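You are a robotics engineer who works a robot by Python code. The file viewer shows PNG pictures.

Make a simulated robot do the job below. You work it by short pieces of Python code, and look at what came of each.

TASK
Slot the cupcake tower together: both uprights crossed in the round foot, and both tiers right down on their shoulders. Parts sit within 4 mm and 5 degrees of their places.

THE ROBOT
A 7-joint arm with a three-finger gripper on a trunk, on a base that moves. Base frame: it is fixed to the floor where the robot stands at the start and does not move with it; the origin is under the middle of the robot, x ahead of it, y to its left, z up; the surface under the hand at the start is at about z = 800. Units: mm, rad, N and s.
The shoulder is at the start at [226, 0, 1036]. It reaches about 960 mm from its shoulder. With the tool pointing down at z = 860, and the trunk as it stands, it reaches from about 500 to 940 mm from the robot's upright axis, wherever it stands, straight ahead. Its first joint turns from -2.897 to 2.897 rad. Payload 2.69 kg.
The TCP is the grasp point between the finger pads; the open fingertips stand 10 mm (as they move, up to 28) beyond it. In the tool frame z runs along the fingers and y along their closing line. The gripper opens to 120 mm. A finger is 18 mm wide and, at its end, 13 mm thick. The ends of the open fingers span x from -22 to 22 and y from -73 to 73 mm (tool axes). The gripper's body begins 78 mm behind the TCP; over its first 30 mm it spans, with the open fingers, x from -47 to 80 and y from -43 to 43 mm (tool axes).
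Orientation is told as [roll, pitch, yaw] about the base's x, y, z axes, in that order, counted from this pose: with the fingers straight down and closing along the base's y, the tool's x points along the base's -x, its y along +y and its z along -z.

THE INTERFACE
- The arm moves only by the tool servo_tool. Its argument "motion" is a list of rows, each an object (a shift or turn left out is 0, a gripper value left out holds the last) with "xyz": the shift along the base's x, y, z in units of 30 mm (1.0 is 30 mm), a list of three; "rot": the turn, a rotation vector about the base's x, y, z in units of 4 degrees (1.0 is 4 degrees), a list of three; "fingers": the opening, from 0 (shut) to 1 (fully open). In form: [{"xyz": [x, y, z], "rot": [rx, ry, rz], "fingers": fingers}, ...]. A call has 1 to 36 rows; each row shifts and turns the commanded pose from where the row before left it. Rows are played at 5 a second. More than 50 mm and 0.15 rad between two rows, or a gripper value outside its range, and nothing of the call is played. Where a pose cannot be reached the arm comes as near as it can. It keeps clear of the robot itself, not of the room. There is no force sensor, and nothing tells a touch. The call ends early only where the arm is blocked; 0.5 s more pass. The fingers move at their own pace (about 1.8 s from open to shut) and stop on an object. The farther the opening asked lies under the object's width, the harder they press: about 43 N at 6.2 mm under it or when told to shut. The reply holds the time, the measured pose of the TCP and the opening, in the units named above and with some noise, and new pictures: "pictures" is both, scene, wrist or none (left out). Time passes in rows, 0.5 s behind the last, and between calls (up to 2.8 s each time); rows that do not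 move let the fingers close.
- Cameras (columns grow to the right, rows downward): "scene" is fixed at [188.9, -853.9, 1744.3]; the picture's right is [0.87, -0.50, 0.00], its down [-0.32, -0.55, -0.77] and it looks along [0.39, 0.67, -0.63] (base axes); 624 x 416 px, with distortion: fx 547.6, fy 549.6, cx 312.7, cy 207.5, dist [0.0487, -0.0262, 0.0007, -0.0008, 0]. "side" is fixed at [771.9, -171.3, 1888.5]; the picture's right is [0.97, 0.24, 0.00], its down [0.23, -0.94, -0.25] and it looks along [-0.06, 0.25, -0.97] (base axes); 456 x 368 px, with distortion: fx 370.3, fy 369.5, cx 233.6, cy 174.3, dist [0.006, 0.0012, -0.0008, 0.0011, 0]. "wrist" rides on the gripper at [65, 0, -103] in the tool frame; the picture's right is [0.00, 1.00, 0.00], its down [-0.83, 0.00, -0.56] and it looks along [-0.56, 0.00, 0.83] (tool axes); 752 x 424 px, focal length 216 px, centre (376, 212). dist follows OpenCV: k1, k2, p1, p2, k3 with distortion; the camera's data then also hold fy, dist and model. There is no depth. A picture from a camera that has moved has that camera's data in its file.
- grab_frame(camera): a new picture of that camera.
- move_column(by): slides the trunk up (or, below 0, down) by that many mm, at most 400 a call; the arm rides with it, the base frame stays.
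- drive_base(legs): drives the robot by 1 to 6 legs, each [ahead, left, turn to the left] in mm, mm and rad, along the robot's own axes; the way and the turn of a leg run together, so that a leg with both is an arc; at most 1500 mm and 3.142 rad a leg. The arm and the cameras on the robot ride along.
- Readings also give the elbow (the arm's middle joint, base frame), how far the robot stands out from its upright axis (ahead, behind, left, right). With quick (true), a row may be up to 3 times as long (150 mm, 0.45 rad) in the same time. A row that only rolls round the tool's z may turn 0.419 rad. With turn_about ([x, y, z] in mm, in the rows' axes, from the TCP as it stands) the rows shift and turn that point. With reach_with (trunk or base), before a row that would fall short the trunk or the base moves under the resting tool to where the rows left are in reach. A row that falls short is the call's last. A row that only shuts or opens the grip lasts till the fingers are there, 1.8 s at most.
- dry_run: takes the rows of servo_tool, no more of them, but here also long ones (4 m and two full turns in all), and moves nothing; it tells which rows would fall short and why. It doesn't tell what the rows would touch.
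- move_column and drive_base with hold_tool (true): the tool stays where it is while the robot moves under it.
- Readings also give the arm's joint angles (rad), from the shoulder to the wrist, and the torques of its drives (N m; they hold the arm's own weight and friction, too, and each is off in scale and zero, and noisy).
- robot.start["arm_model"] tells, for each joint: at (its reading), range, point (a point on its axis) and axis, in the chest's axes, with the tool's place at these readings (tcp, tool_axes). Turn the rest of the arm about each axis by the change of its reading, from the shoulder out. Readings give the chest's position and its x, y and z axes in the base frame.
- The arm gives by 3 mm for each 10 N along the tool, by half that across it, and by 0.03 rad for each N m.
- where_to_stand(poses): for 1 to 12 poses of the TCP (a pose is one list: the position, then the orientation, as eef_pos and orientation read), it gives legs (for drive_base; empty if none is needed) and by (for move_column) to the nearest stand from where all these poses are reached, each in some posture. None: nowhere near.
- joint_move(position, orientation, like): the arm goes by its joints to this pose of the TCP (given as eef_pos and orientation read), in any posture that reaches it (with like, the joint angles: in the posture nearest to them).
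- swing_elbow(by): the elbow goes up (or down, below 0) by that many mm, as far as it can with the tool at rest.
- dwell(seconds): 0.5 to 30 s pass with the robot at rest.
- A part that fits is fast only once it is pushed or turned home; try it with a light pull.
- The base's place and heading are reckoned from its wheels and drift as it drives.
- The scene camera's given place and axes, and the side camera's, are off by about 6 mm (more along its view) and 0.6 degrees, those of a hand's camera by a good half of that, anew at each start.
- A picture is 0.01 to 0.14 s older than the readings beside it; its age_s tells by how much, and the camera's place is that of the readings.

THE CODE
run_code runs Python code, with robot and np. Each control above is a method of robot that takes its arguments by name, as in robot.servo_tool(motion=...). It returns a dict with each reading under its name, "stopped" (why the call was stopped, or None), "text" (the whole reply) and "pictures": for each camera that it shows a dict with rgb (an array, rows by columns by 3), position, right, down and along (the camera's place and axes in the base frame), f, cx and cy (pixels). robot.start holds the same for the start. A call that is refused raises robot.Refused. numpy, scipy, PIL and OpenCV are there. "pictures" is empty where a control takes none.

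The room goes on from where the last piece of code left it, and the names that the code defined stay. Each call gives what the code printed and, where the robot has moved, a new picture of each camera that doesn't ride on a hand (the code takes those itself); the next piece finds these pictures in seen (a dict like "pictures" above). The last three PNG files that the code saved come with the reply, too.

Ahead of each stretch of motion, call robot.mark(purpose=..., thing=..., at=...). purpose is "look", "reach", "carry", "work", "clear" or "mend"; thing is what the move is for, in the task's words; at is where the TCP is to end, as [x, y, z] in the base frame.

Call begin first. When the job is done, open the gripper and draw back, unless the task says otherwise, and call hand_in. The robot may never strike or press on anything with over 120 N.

Request:
begin()

```text
The code runs in /workdir/runs/start0.
t: 0.0
eef_pos: [511.7, 321.5, 1101.0]
orientation: [-0.001, 0.0, 0.0]
grip_width: 120.1
joint angles: [-1.791, 1.944, 1.077, 1.714, -2.047, -1.967, -0.115]
joint torques: [2.36, 15.36, -9.71, -5.56, 0.02, 0.03, 0.08]
elbow: [184.4, 328.1, 1179.0]
trunk travel left (down, up): [-613.0, 0.0]
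robot x, y, heading: [-0.1, -2.2, 0.002]
stands out: [559.0, 306.0, 405.0, 306.0]
chest position: [126.1, -0.8, 1035.8]
chest axes: [[1.0, 0.0, 0.0], [0.0, 1.0, 0.0], [0.0, 0.0, 1.0]]
at 0 s; pictures: scene, side
```

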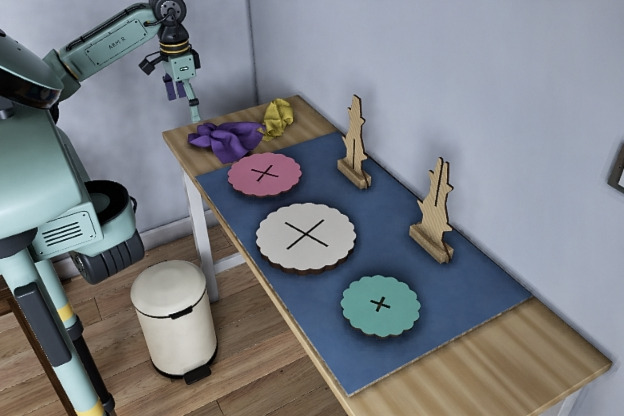

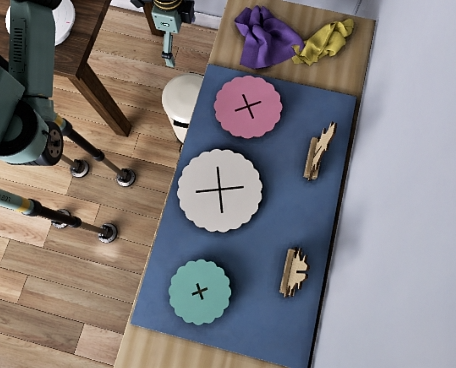

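```python
import numpy as np, cv2, json
from PIL import Image
print(robot.start.keys())
for k,v in robot.start.items():
    if k not in ('pictures',): print(k, v)
for k,p in robot.start['pictures'].items():
    print(k,{a:b for a,b in p.items() if a!='rgb'})
def save(a,name,s=1,box=None):
    im=Image.fromarray(a)
    if box: im=im.crop(box)
    im=im.resize((int(im.width*s),int(im.height*s)),Image.LANCZOS); im.save(name)
r=robot.grab_frame(camera='wrist'); w0=r['pictures']['wrist']
print({a:b for a,b in w0.items() if a!='rgb'})
save(w0['rgb'],'w.png',2)
save(robot.start['pictures']['scene']['rgb'],'sc.png',4,(200,70,540,360))
save(robot.start['pictures']['side']['rgb'],'sd.png',4,(140,50,370,350))
```

```text
dict_keys(['stopped', 'text', 't', 'eef_pos', 'orientation', 'grip_width', 'joint angles', 'joint torques', 'elbow', 'trunk travel left (down, up)', 'robot x, y, heading', 'stands out', 'chest position', 'chest axes', 'pictures', 'arm_model'])
stopped None
text t: 0.0
eef_pos: [511.7, 321.5, 1101.0]
orientation: [-0.001, 0.0, 0.0]
grip_width: 120.1
joint angles: [-1.791, 1.944, 1.077, 1.714, -2.047, -1.967, -0.115]
joint torques: [2.36, 15.36, -9.71, -5.56, 0.02, 0.03, 0.08]
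elbow: [184.4, 328.1, 1179.0]
trunk travel left (down, up): [-613.0, 0.0]
robot x, y, heading: [-0.1, -2.2, 0.002]
stands out: [559.0, 306.0, 405.0, 306.0]
chest position: [126.1, -0.8, 1035.8]
chest axes: [[1.0, 0.0, 0.0], [0.0, 1.0, 0.0], [0.0, 0.0, 1.0]]
t 0.0
eef_pos [511.7, 321.5, 1101.0]
orientation [-0.001, 0.0, 0.0]
grip_width 120.1
joint angles [-1.791, 1.944, 1.077, 1.714, -2.047, -1.967, -0.115]
joint torques [2.36, 15.36, -9.71, -5.56, 0.02, 0.03, 0.08]
elbow [184.4, 328.1, 1179.0]
trunk travel left (down, up) [-613.0, 0.0]
robot x, y, heading [-0.1, -2.2, 0.002]
stands out [559.0, 306.0, 405.0, 306.0]
chest position [126.1, -0.8, 1035.8]
chest axes [[1.0, 0.0, 0.0], [0.0, 1.0, 0.0], [0.0, 0.0, 1.0]]
arm_model {'at': [-1.79071, 1.9436, 1.07652, 1.71322, -2.04692, -1.96646, -0.11467], 'range': [[-2.86234, 2.86234], [-1.15192, 2.16421], [-2.56563, 2.56563], [0.03491, 2.56563], [-2.86234, 2.86234], [-2.00713, 2.00713], [-3.00197, 3.00197]], 'point': [[100.0, 0.0, 100.0], [100.0, 0.0, 0.0], [78.1, 98.2, 39.3], [58.5, 328.0, 146.7], [161.5, 347.7, 206.1], [385.9, 321.7, 300.5], [385.9, 321.8, 230.5]], 'axis': [[0.0, 0.0, -1.0], [0.9759, 0.2181, 0.0], [-0.2031, 0.9089, 0.3643], [0.3931, 0.4164, -0.8198], [0.9165, -0.1059, 0.3857], [-0.1146, -0.9934, -0.0005], [0.0004, 0.0005, -1.0]], 'slides': [False, False, False, False, False, False, False], 'tcp': [386.0, 321.9, 65.1], 'tool_axes': [[-1.0, 0.0001, -0.0004], [0.0001, 1.0, 0.0005], [0.0004, 0.0005, -1.0]]}
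scene {'position': array([ 188.9, -853.9, 1744.3]), 'right': array([ 0.8663, -0.4996,  0.    ]), 'down': array([-0.3169, -0.5495, -0.7731]), 'along': array([ 0.3862,  0.6697, -0.6343]), 'f': 547.6, 'cx': 312.7, 'cy': 207.5, 'fy': 549.6, 'dist': array([ 0.0487, -0.0262,  0.0007, -0.0008,  0.    ]), 'model': 'radial', 'age_s': 0.098}
wrist {'position': array([ 447. ,  321.2, 1203.3]), 'right': array([-5.1e-03,  1.0e+00,  7.0e-04]), 'down': array([0.8308, 0.0039, 0.5565]), 'along': array([ 0.5565,  0.0034, -0.8308]), 'f': 216.1, 'cx': 376.0, 'cy': 212.0, 'age_s': 0.075}
side {'position': array([ 771.9, -171.3, 1888.5]), 'right': array([0.9714, 0.2373, 0.    ]), 'down': array([ 0.2296, -0.9399, -0.2527]), 'along': array([-0.06  ,  0.2454, -0.9676]), 'f': 370.3, 'cx': 233.6, 'cy': 174.3, 'fy': 369.5, 'dist': array([ 0.006 ,  0.0012, -0.0008,  0.0011,  0.    ]), 'model': 'radial', 'age_s': 0.096}
{'position': array([ 447. ,  321.2, 1203.3]), 'right': array([-5.1e-03,  1.0e+00,  7.0e-04]), 'down': array([0.8308, 0.0039, 0.5565]), 'along': array([ 0.5565,  0.0034, -0.8308]), 'f': 216.1, 'cx': 376.0, 'cy': 212.0, 'age_s': 0.075}
at 0 s; pictures: w.png, sc.png, sd.png
```

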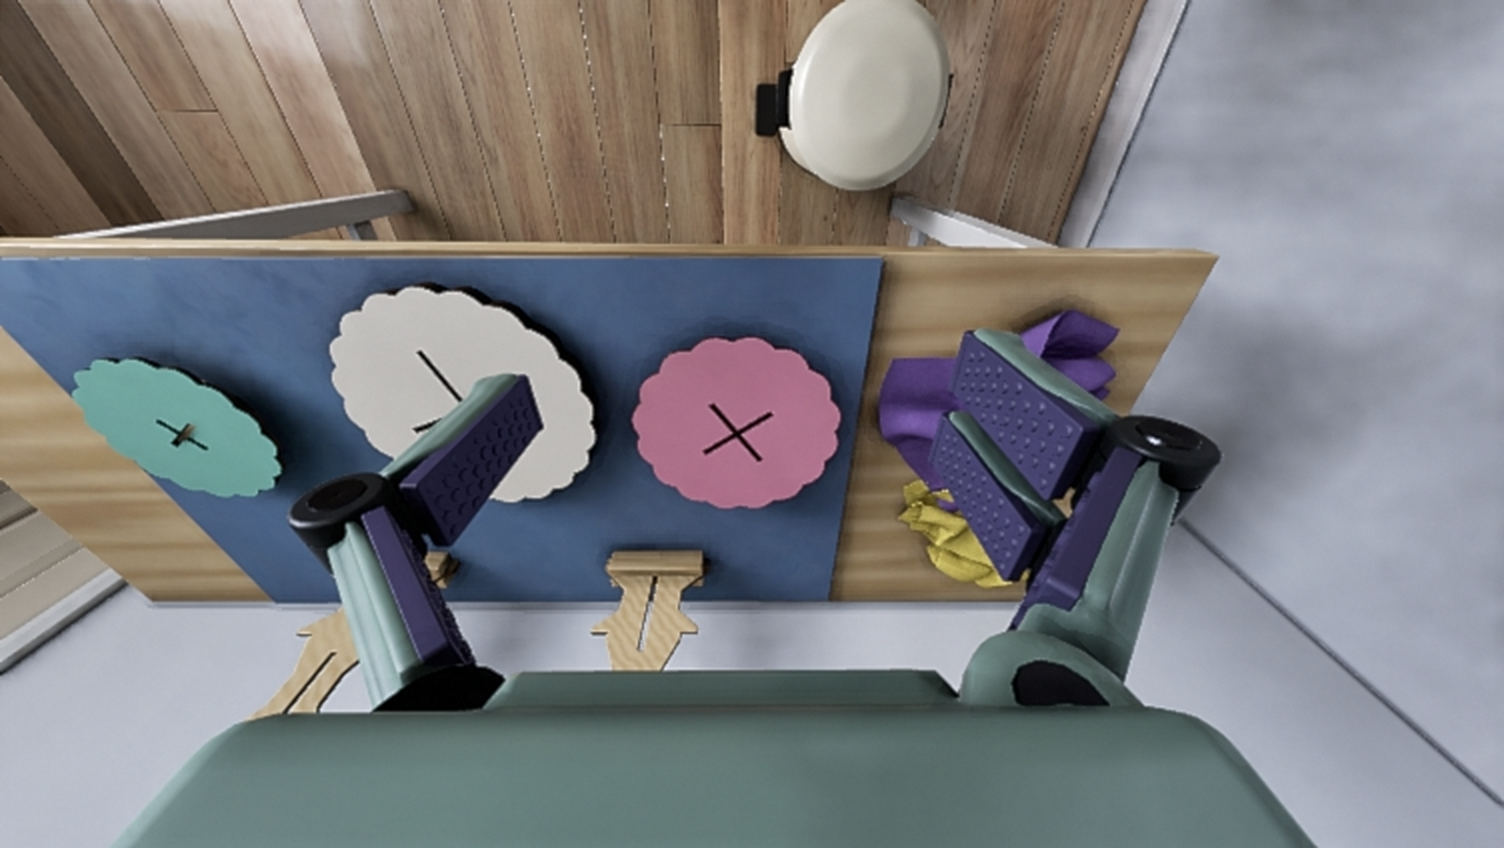

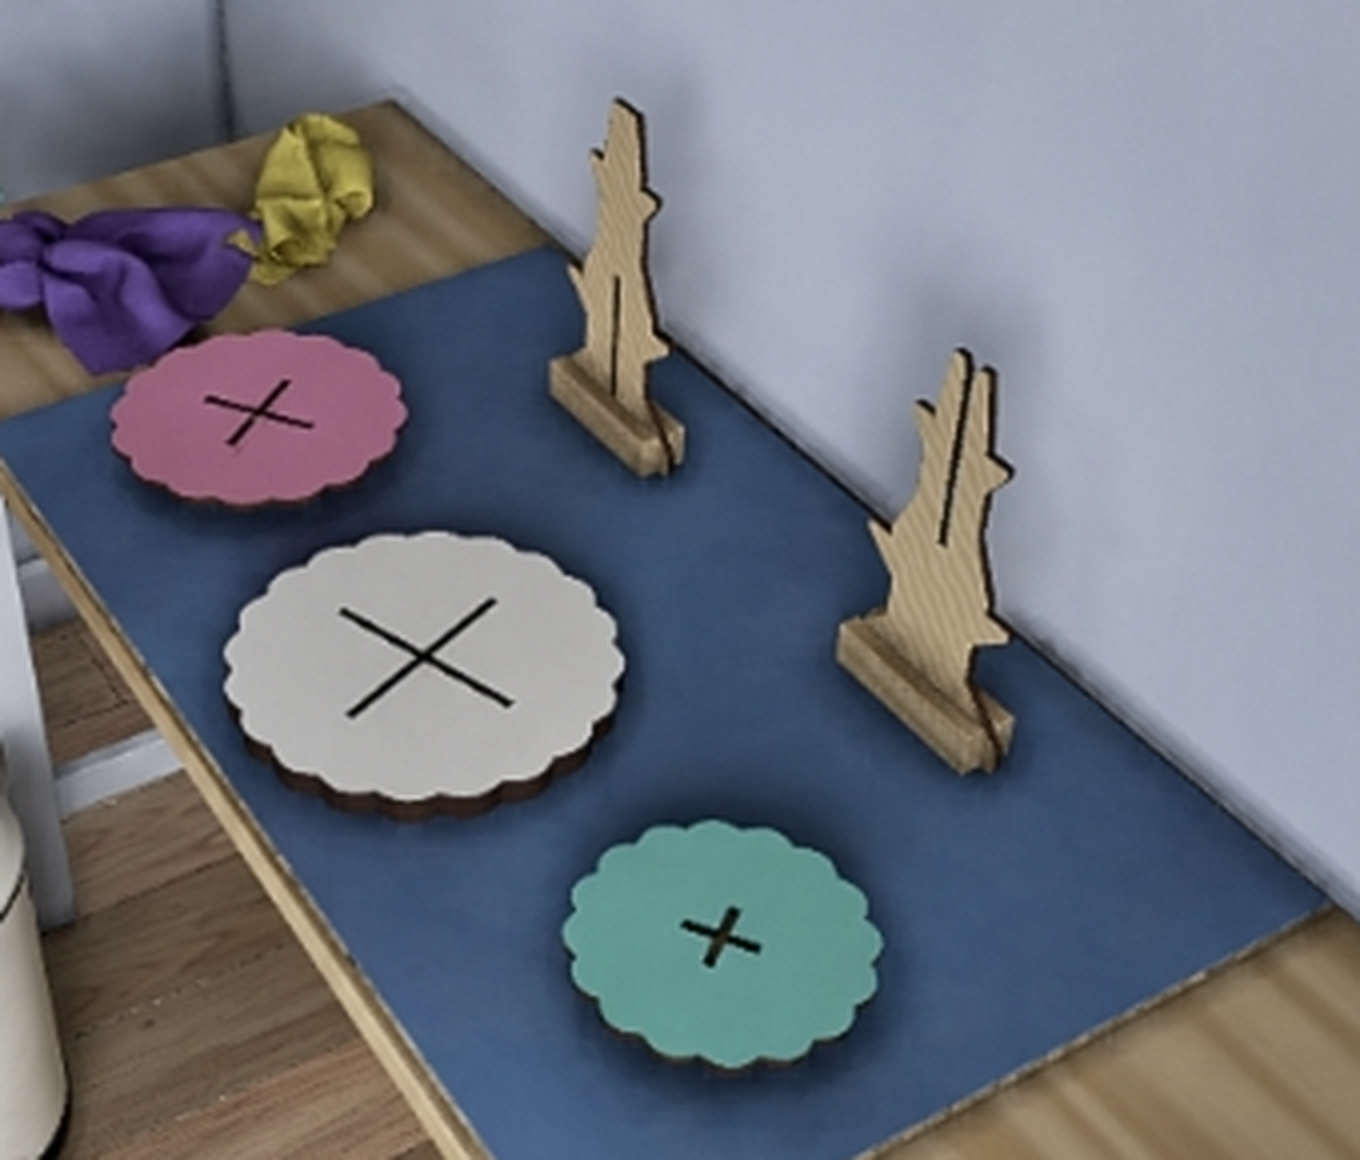

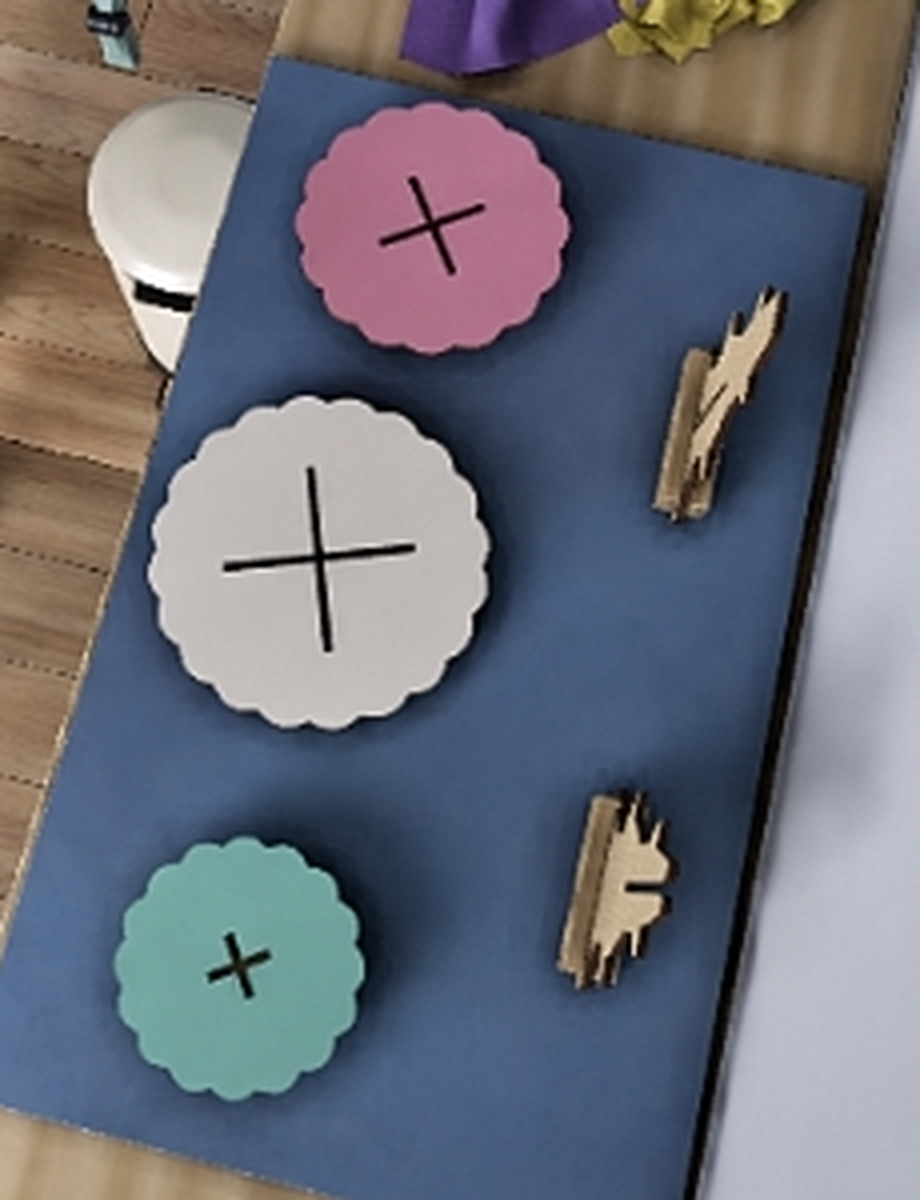

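```python
def avg(cam,n=8):
    ps=[robot.grab_frame(camera=cam)['pictures'][cam] for _ in range(n)]
    p=dict(ps[-1]); p['rgb']=np.mean([q['rgb'].astype(float) for q in ps],0).round().astype(np.uint8)
    for k in ('position','right','down','along'):
        p[k]=np.mean([q[k] for q in ps],0)
    return p
S0=avg('scene',12); D0=avg('side',12); W0=avg('wrist',12)
def Rcam(p):
    R=np.array([p['right'],p['down'],p['along']],float)
    U,_,Vt=np.linalg.svd(R); return U@Vt
def Kof(p): return np.array([[p['f'],0,p['cx']],[0,p.get('fy',p['f']),p['cy']],[0,0,1.]])
def dof(p): return np.array(p.get('dist',np.zeros(5)),float)
def proj(p,X):
    X=np.atleast_2d(np.array(X,float)); Xc=(X-p['position'])@Rcam(p).T
    uv,_=cv2.projectPoints(Xc,np.zeros(3),np.zeros(3),Kof(p),dof(p)); return uv[:,0]
def ray(p,uv):
    n=cv2.undistortPoints(np.array(uv,float).reshape(-1,1,2),Kof(p),dof(p))[:,0]
    d=np.c_[n,np.ones(len(n))]@Rcam(p); return d/np.linalg.norm(d,axis=1,keepdims=True)
def onz(p,uv,z):
    d=ray(p,uv); t=(z-p['position'][2])/d[:,2]; return p['position']+d*t[:,None]
def tri(obs):
    A=np.zeros((3,3));b=np.zeros(3)
    for p,uv in obs:
        d=ray(p,uv)[0]; M=np.eye(3)-np.outer(d,d); A+=M; b+=M@p['position']
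    X=np.linalg.solve(A,b); return X,[ (proj(p,X)[0]-uv).round(2) for p,uv in obs]
from PIL import ImageDraw
def crop(p,box,s,name=None,pts=None,grid=10,lines=None,gam=1.0):
    a=p['rgb'] if isinstance(p,dict) else p
    if gam!=1: a=(255*(a/255.)**gam).astype(np.uint8)
    im=Image.fromarray(a).crop(box); im=im.resize((im.width*s,im.height*s),Image.BICUBIC)
    d=ImageDraw.Draw(im)
    f=lambda u,v:((u-box[0]+.5)*s,(v-box[1]+.5)*s)
    if grid:
        for u in range(-(-box[0]//grid)*grid,box[2],grid):
            x=f(u,0)[0]; d.line([(x,0),(x,8)],fill=(255,255,0)); d.text((x+2,8),str(u),fill=(255,255,0))
        for v in range(-(-box[1]//grid)*grid,box[3],grid):
            y=f(0,v)[1]; d.line([(0,y),(8,y)],fill=(255,255,0)); d.text((10,y-4),str(v),fill=(255,255,0))
    if pts is not None:
        for u,v in pts:
            x,y=f(u,v); d.ellipse([x-2,y-2,x+2,y+2],outline=(255,0,0))
    if lines is not None:
        for L in lines:
            d.line([f(u,v) for u,v in L],fill=(255,0,0),width=1)
    if name: im.save(name)
    return im
crop(S0,(400,145,470,275),10,'a.png')
crop(S0,(325,85,385,200),10,'b.png')
crop(W0,(280,255,380,345),12,'c.png')
print(W0['position'],W0['along'])
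```

```text
[ 447.   321.2 1203.3] [ 0.5565  0.0034 -0.8308]
at 0 s; pictures: a.png, b.png, c.png
```

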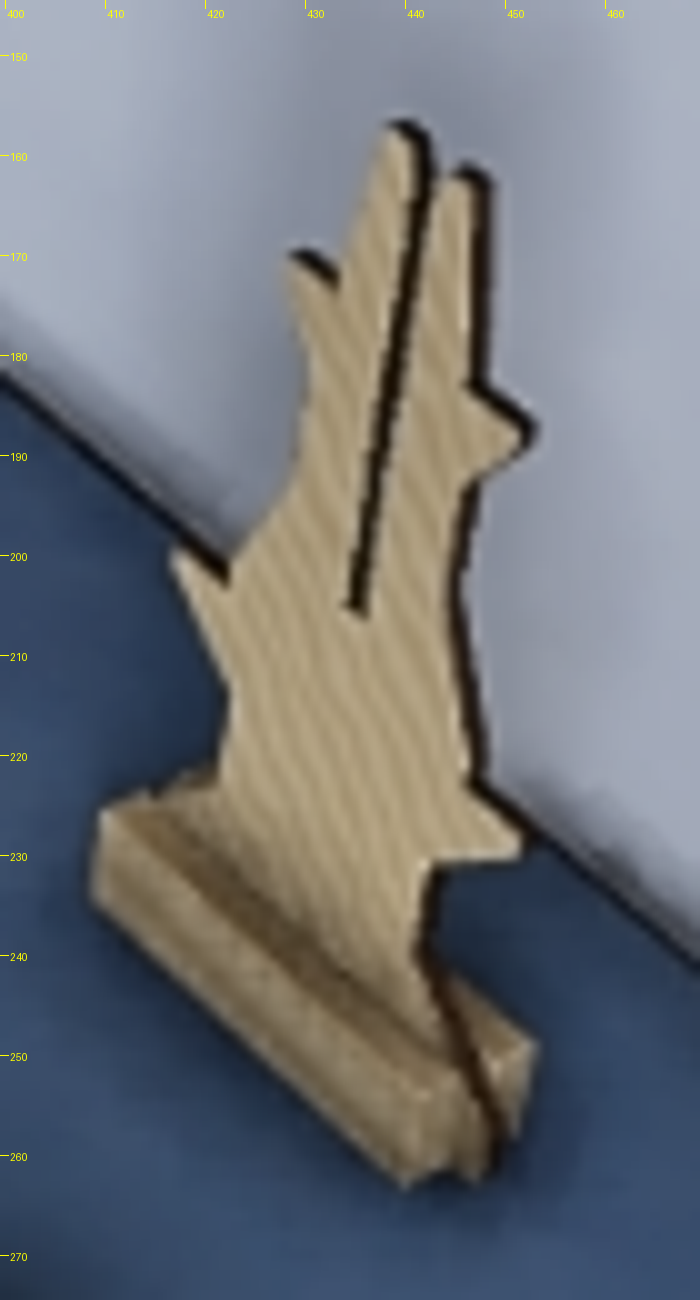

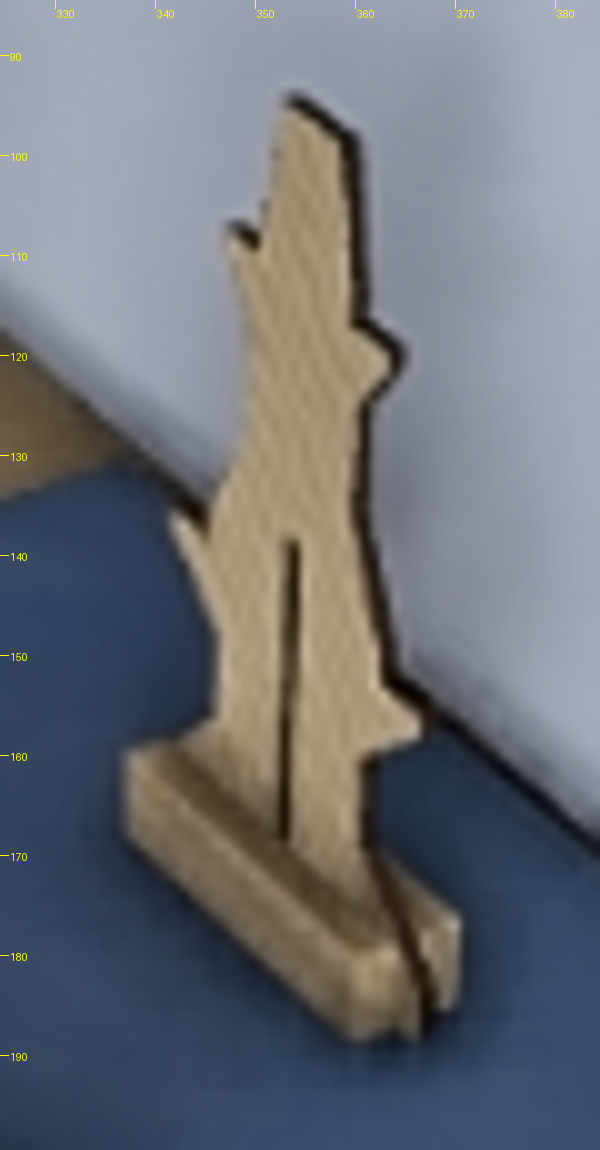

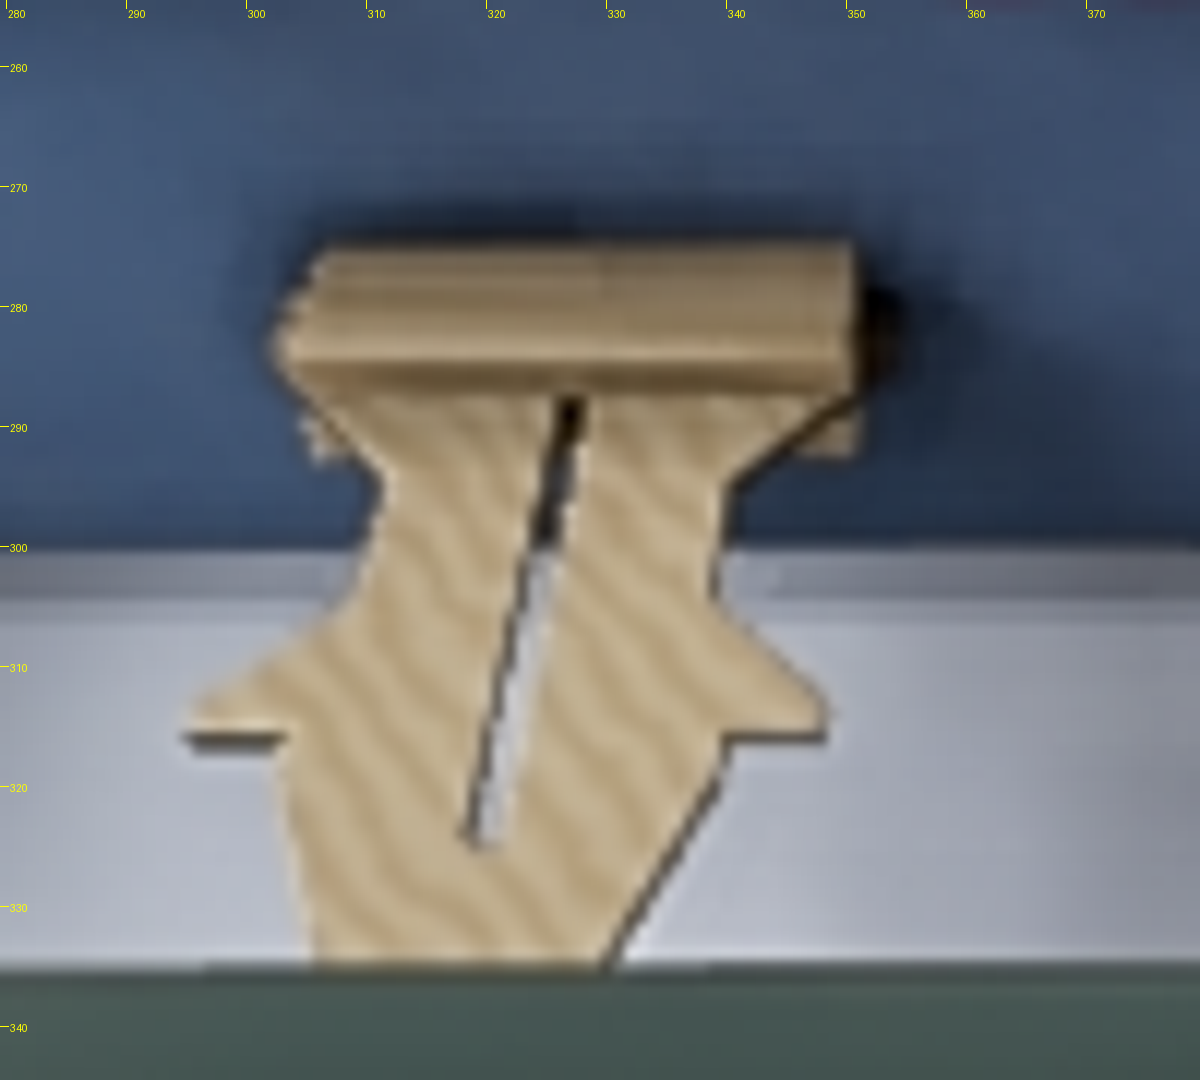

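```python
def mosaic(ims,name,cols=None):
    cols=cols or len(ims)
    rows=[ims[i:i+cols] for i in range(0,len(ims),cols)]
    Wd=max(sum(i.width for i in r) for r in rows); H=sum(max(i.height for i in r) for r in rows)
    M=Image.new('RGB',(Wd,H)); y=0
    for r in rows:
        x=0
        for i in r: M.paste(i,(x,y)); x+=i.width
        y+=max(i.height for i in r)
    M.save(name)
mosaic([crop(S0,(220,145,310,205),8),crop(S0,(250,195,360,285),8),crop(S0,(335,268,428,345),8)],'a.png',2)
mosaic([crop(D0,(208,68,290,145),8),crop(D0,(172,143,268,238),8),crop(D0,(164,254,238,330),8),crop(D0,(272,240,318,305),8),crop(D0,(297,115,342,187),8)],'b.png',2)
mosaic([crop(W0,(310,162,428,260),6),crop(W0,(158,135,305,258),6),crop(W0,(30,172,150,255),6),crop(W0,(115,270,240,365),6)],'c.png',2)
```

```text
at 0 s; pictures: a.png, b.png, c.png
```

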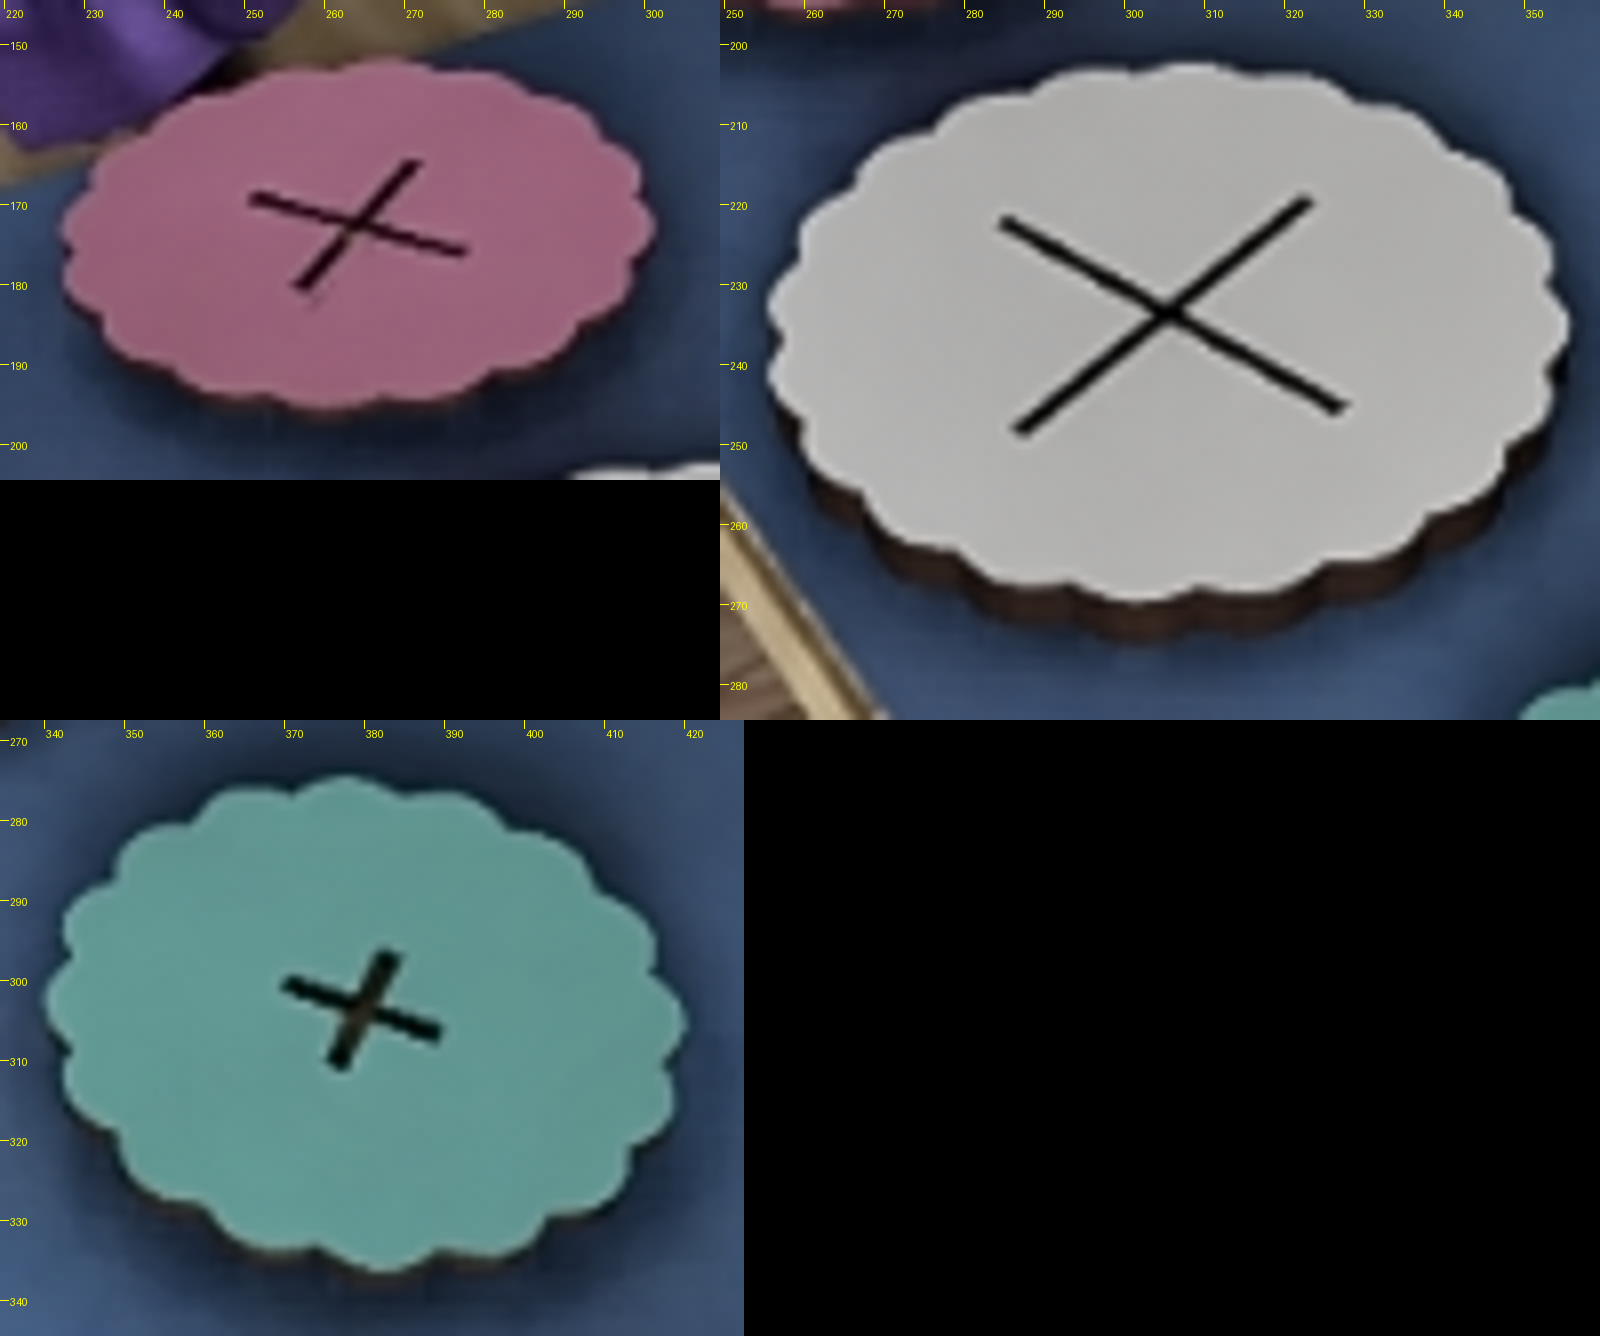

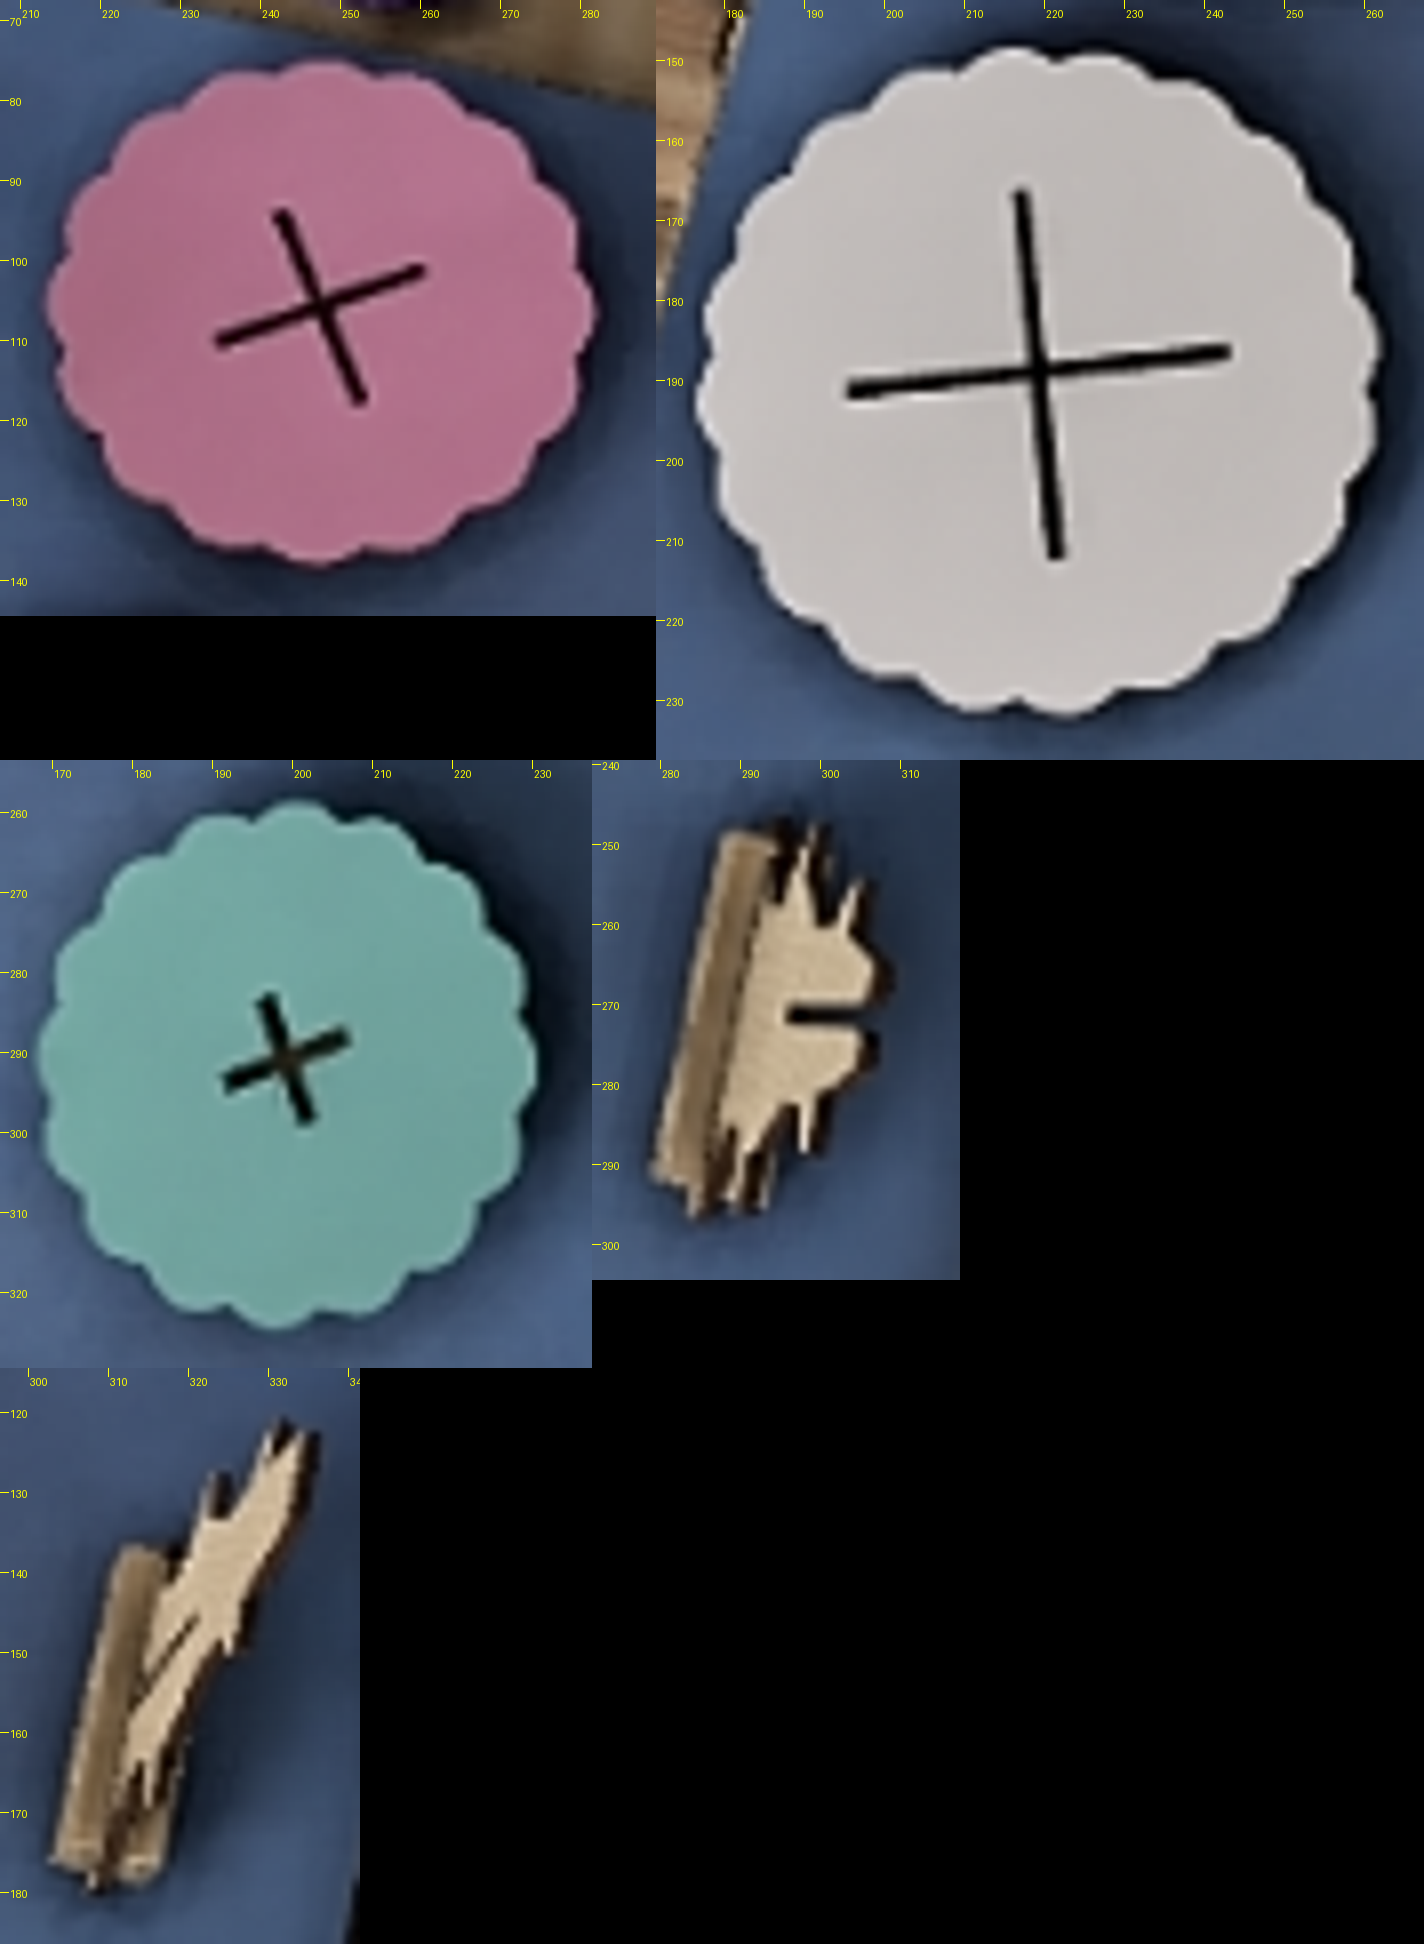

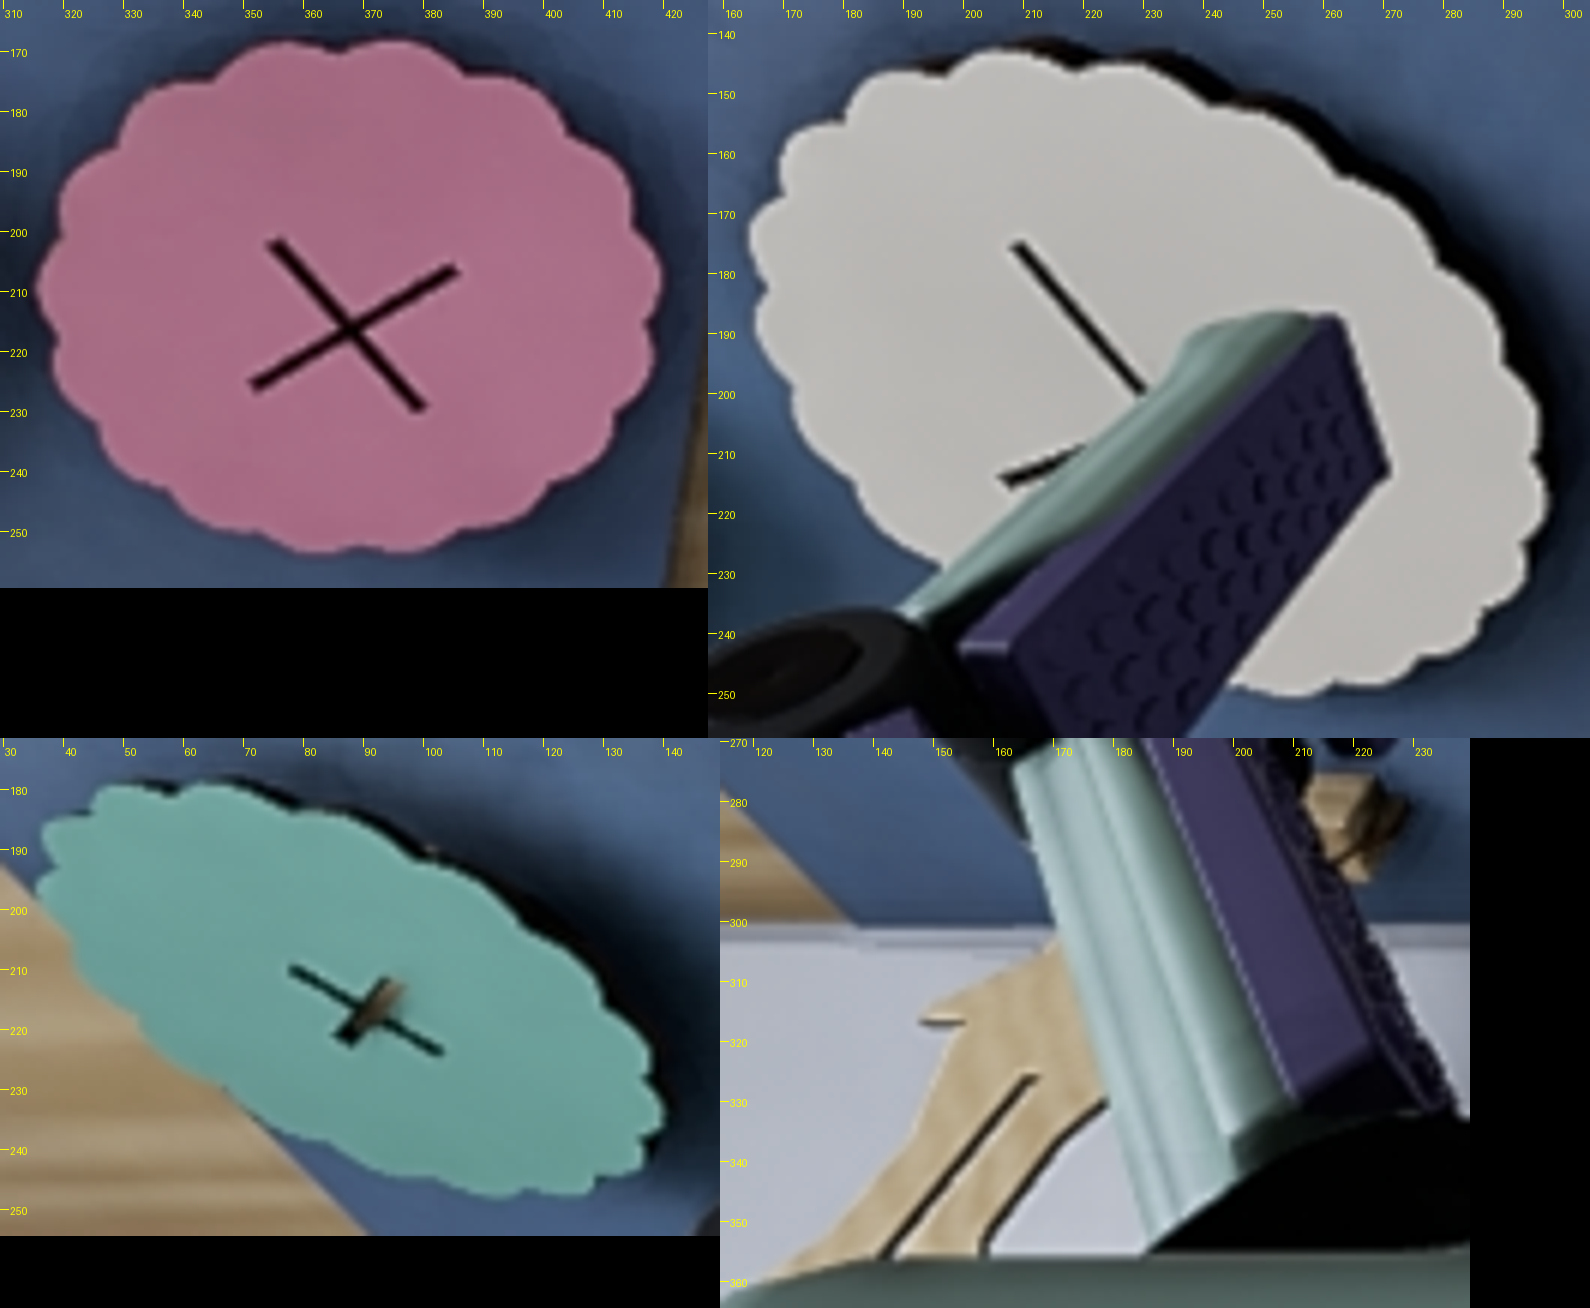

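```python
np.set_printoptions(precision=2,suppress=True,linewidth=150)
P={
'pc':[(S0,(264.0,172.4)),(D0,(247.6,105.7)),(W0,(368.0,216.2))],
'p1':[(S0,(250.8,169.1)),(D0,(242.6,93.7)),(W0,(385.5,206.3))],
'p2':[(S0,(271.4,164.6)),(D0,(260.3,101.0)),(W0,(379.8,229.8))],
'p3':[(S0,(277.7,176.0)),(D0,(252.6,117.8)),(W0,(351.5,226.0))],
'p4':[(S0,(256.8,180.6)),(D0,(234.5,110.2)),(W0,(355.2,201.8))],
'wc':[(S0,(305.6,233.6)),(D0,(219.4,188.8))],
'w1':[(S0,(284.7,222.0)),(D0,(217.0,166.2))],
'w2':[(S0,(323.0,219.5)),(D0,(243.2,186.4))],
'w3':[(S0,(327.5,245.6)),(D0,(221.7,212.2)),(W0,(206.8,214.9))],
'w4':[(S0,(286.6,248.5)),(D0,(195.4,191.3)),(W0,(208.5,175.0))],
'gc':[(S0,(379.8,303.7)),(D0,(199.4,291.0)),(W0,(91.0,217.2))],
'g1':[(S0,(369.9,300.3)),(D0,(196.7,282.9))],
'g2':[(S0,(383.3,296.5)),(D0,(207.0,288.1)),(W0,(103.0,224.0))],
'g3':[(S0,(389.5,306.8)),(D0,(202.0,299.0)),(W0,(86.7,221.9))],
'g4':[(S0,(376.4,310.9)),(D0,(191.6,294.0)),(W0,(77.9,209.8))],
'Aslot':[(S0,(435.0,206.0)),(D0,(295.8,271.3)),(W0,(166.5,325.8))],
'Bslot':[(S0,(353.6,138.5)),(D0,(321.2,145.4)),(W0,(319.7,325.0))],
'BshL':[(S0,(341.5,135.7)),(W0,(348.5,315.4))],
'BshR':[(S0,(366.3,156.2)),(D0,(315,169.3)),(W0,(294.8,315.4))],
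'BtopL':[(S0,(352.8,94.7)),(D0,(333.8,122.3))],
'AtopL':[(S0,(438.2,157.3)),(D0,(306.7,264.6))],
}
for k,o in P.items():
    X,e=tri(o); print(k,X,e, '| S+D:', tri(o[:2])[0])
```

```text
pc [698.49 309.23 841.71] [array([-0.72, -1.42]), array([-0.03,  2.14]), array([ 1.38, -0.44])] | S+D: [699.6  317.02 833.31]
p1 [674.37 344.59 840.69] [array([-0.58, -1.65]), array([-0.02,  2.35]), array([ 1.6 , -0.77])] | S+D: [675.13 353.88 830.96]
p2 [733.43 333.56 841.74] [array([-0.9 , -1.46]), array([0.15, 2.23]), array([ 1.21, -0.5 ])] | S+D: [734.66 341.21 833.57]
p3 [722.96 273.81 842.61] [array([-0.99, -1.42]), array([0.16, 2.12]), array([ 1.11, -0.47])] | S+D: [724.11 280.38 835.  ]
p4 [663.74 284.7  842.14] [array([-0.95, -1.6 ]), array([0.15, 2.29]), array([ 1.35, -0.62])] | S+D: [664.44 292.08 833.78]
wc [679.7   42.71 823.11] [array([-1.97, -0.51]), array([1.02, 1.4 ])] | S+D: [679.7   42.71 823.11]
w1 [655.39 108.4  822.8 ] [array([-1.79, -0.53]), array([0.95, 1.29])] | S+D: [655.39 108.4  822.8 ]
w2 [745.55  66.79 823.08] [array([-1.69, -0.4 ]), array([0.9 , 1.23])] | S+D: [745.55  66.79 823.08]
w3 [702.71 -26.99 831.9 ] [array([-1.63, -1.68]), array([0.42, 2.26]), array([ 1.13, -0.78])] | S+D: [703.56 -23.41 824.62]
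w4 [612.99  14.4  831.33] [array([-1.37, -1.84]), array([0.33, 2.21]), array([ 1.31, -0.94])] | S+D: [613.16  18.61 823.55]
gc [ 698.46 -249.41  845.88] [array([-1.8 , -1.72]), array([0.78, 2.21]), array([ 0.75, -1.33])] | S+D: [ 698.39 -248.14  840.33]
g1 [ 685.73 -229.51  839.93] [array([-2.31, -0.39]), array([1.04, 1.56])] | S+D: [ 685.73 -229.51  839.93]
g2 [ 716.13 -237.22  846.09] [array([-1.87, -1.5 ]), array([0.69, 2.14]), array([ 0.83, -1.  ])] | S+D: [ 716.4  -235.91  840.95]
g3 [ 710.64 -267.16  846.05] [array([-1.92, -1.47]), array([0.85, 2.11]), array([ 0.56, -1.12])] | S+D: [ 710.56 -266.25  841.58]
g4 [ 680.49 -261.9   846.14] [array([-1.95, -1.75]), array([0.88, 2.29]), array([ 0.67, -1.38])] | S+D: [ 680.23 -260.77  840.85]
Aslot [ 923.72 -139.75  943.75] [array([-1.44, -1.25]), array([0.76, 1.76]), array([ 0.53, -1.17])] | S+D: [ 924.79 -138.46  938.98]
Bslot [923.96 199.43 941.81] [array([-0.48, -1.23]), array([-0.01,  1.32]), array([ 0.56, -0.85])] | S+D: [926.15 204.11 935.21]
BshL [926.11 259.09 916.95] [array([ 0.3 , -0.91]), array([-0.25, -1.22])] | S+D: [926.11 259.09 916.95]
BshR [924.08 136.89 919.78] [array([-0.73, -1.04]), array([0.21, 1.31]), array([ 0.47, -0.68])] | S+D: [925.78 140.21 914.5 ]
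BtopL [ 925.03  218.28 1061.74] [array([-1.11, -0.25]), array([0.76, 0.99])] | S+D: [ 925.03  218.28 1061.74]
AtopL [ 924.29 -123.32 1065.68] [array([-1.47, -0.05]), array([0.91, 1.22])] | S+D: [ 924.29 -123.32 1065.68]
at 0 s; pictures: none, as the robot has not moved
```

```python
def rect(p,o,eu,ev,ur,vr,s=3,grid=20):
    us=np.arange(ur[0],ur[1],1/s); vs=np.arange(vr[1],vr[0],-1/s)
    U,V=np.meshgrid(us,vs); X=np.array(o,float)+U.reshape(-1,1)*np.array(eu,float)+V.reshape(-1,1)*np.array(ev,float)
    uv=fproj(p,X).reshape(U.shape+(2,)).astype(np.float32)
    a=cv2.remap(p['rgb'],uv[...,0],uv[...,1],cv2.INTER_CUBIC)
    im=Image.fromarray(a); d=ImageDraw.Draw(im)
    if grid:
        for u in range(-(-int(ur[0])//grid)*grid,int(ur[1]),grid):
            x=(u-ur[0])*s; d.line([(x,0),(x,8)],fill=(255,255,0)); d.text((x+2,8),str(u),fill=(255,255,0))
            for v in range(-(-int(vr[0])//grid)*grid,int(vr[1]),grid):
                y=(vr[1]-v)*s; d.point([(x,y),(x+1,y),(x-1,y),(x,y+1),(x,y-1)],fill=(255,0,0))
        for v in range(-(-int(vr[0])//grid)*grid,int(vr[1]),grid):
            y=(vr[1]-v)*s; d.line([(0,y),(8,y)],fill=(255,255,0)); d.text((10,y-4),str(v),fill=(255,255,0))
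    return im
def fproj(p,X):
    X=np.atleast_2d(np.array(X,float)); Xc=(X-p['position'])@Rcam(p).T
    z=np.maximum(Xc[:,2],1e-3); x=Xc[:,0]/z; y=Xc[:,1]/z
    k1,k2,p1,p2,k3=dof(p); r2=x*x+y*y; g=1+k1*r2+k2*r2*r2+k3*r2**3
    xd=x*g+2*p1*x*y+p2*(r2+2*x*x); yd=y*g+p1*(r2+2*y*y)+2*p2*x*y
    return np.c_[p['f']*xd+p['cx'],p.get('fy',p['f'])*yd+p['cy']]
mosaic([rect(S0,(927,-136,0),(0,-1,0),(0,0,1),(-90,90),(780,1090),3),rect(S0,(927,204,0),(0,-1,0),(0,0,1),(-90,90),(780,1090),3),rect(W0,(924,199,0),(0,-1,0),(0,0,1),(-90,90),(780,1090),3)],'a.png')
mosaic([rect(D0,(0,0,803),(1,0,0),(0,1,0),(480,1100),(-500,650),1,50),rect(W0,(0,0,803),(1,0,0),(0,1,0),(480,1100),(-500,650),1,50)],'b.png')
```

```text
at 0 s; pictures: a.png, b.png
```

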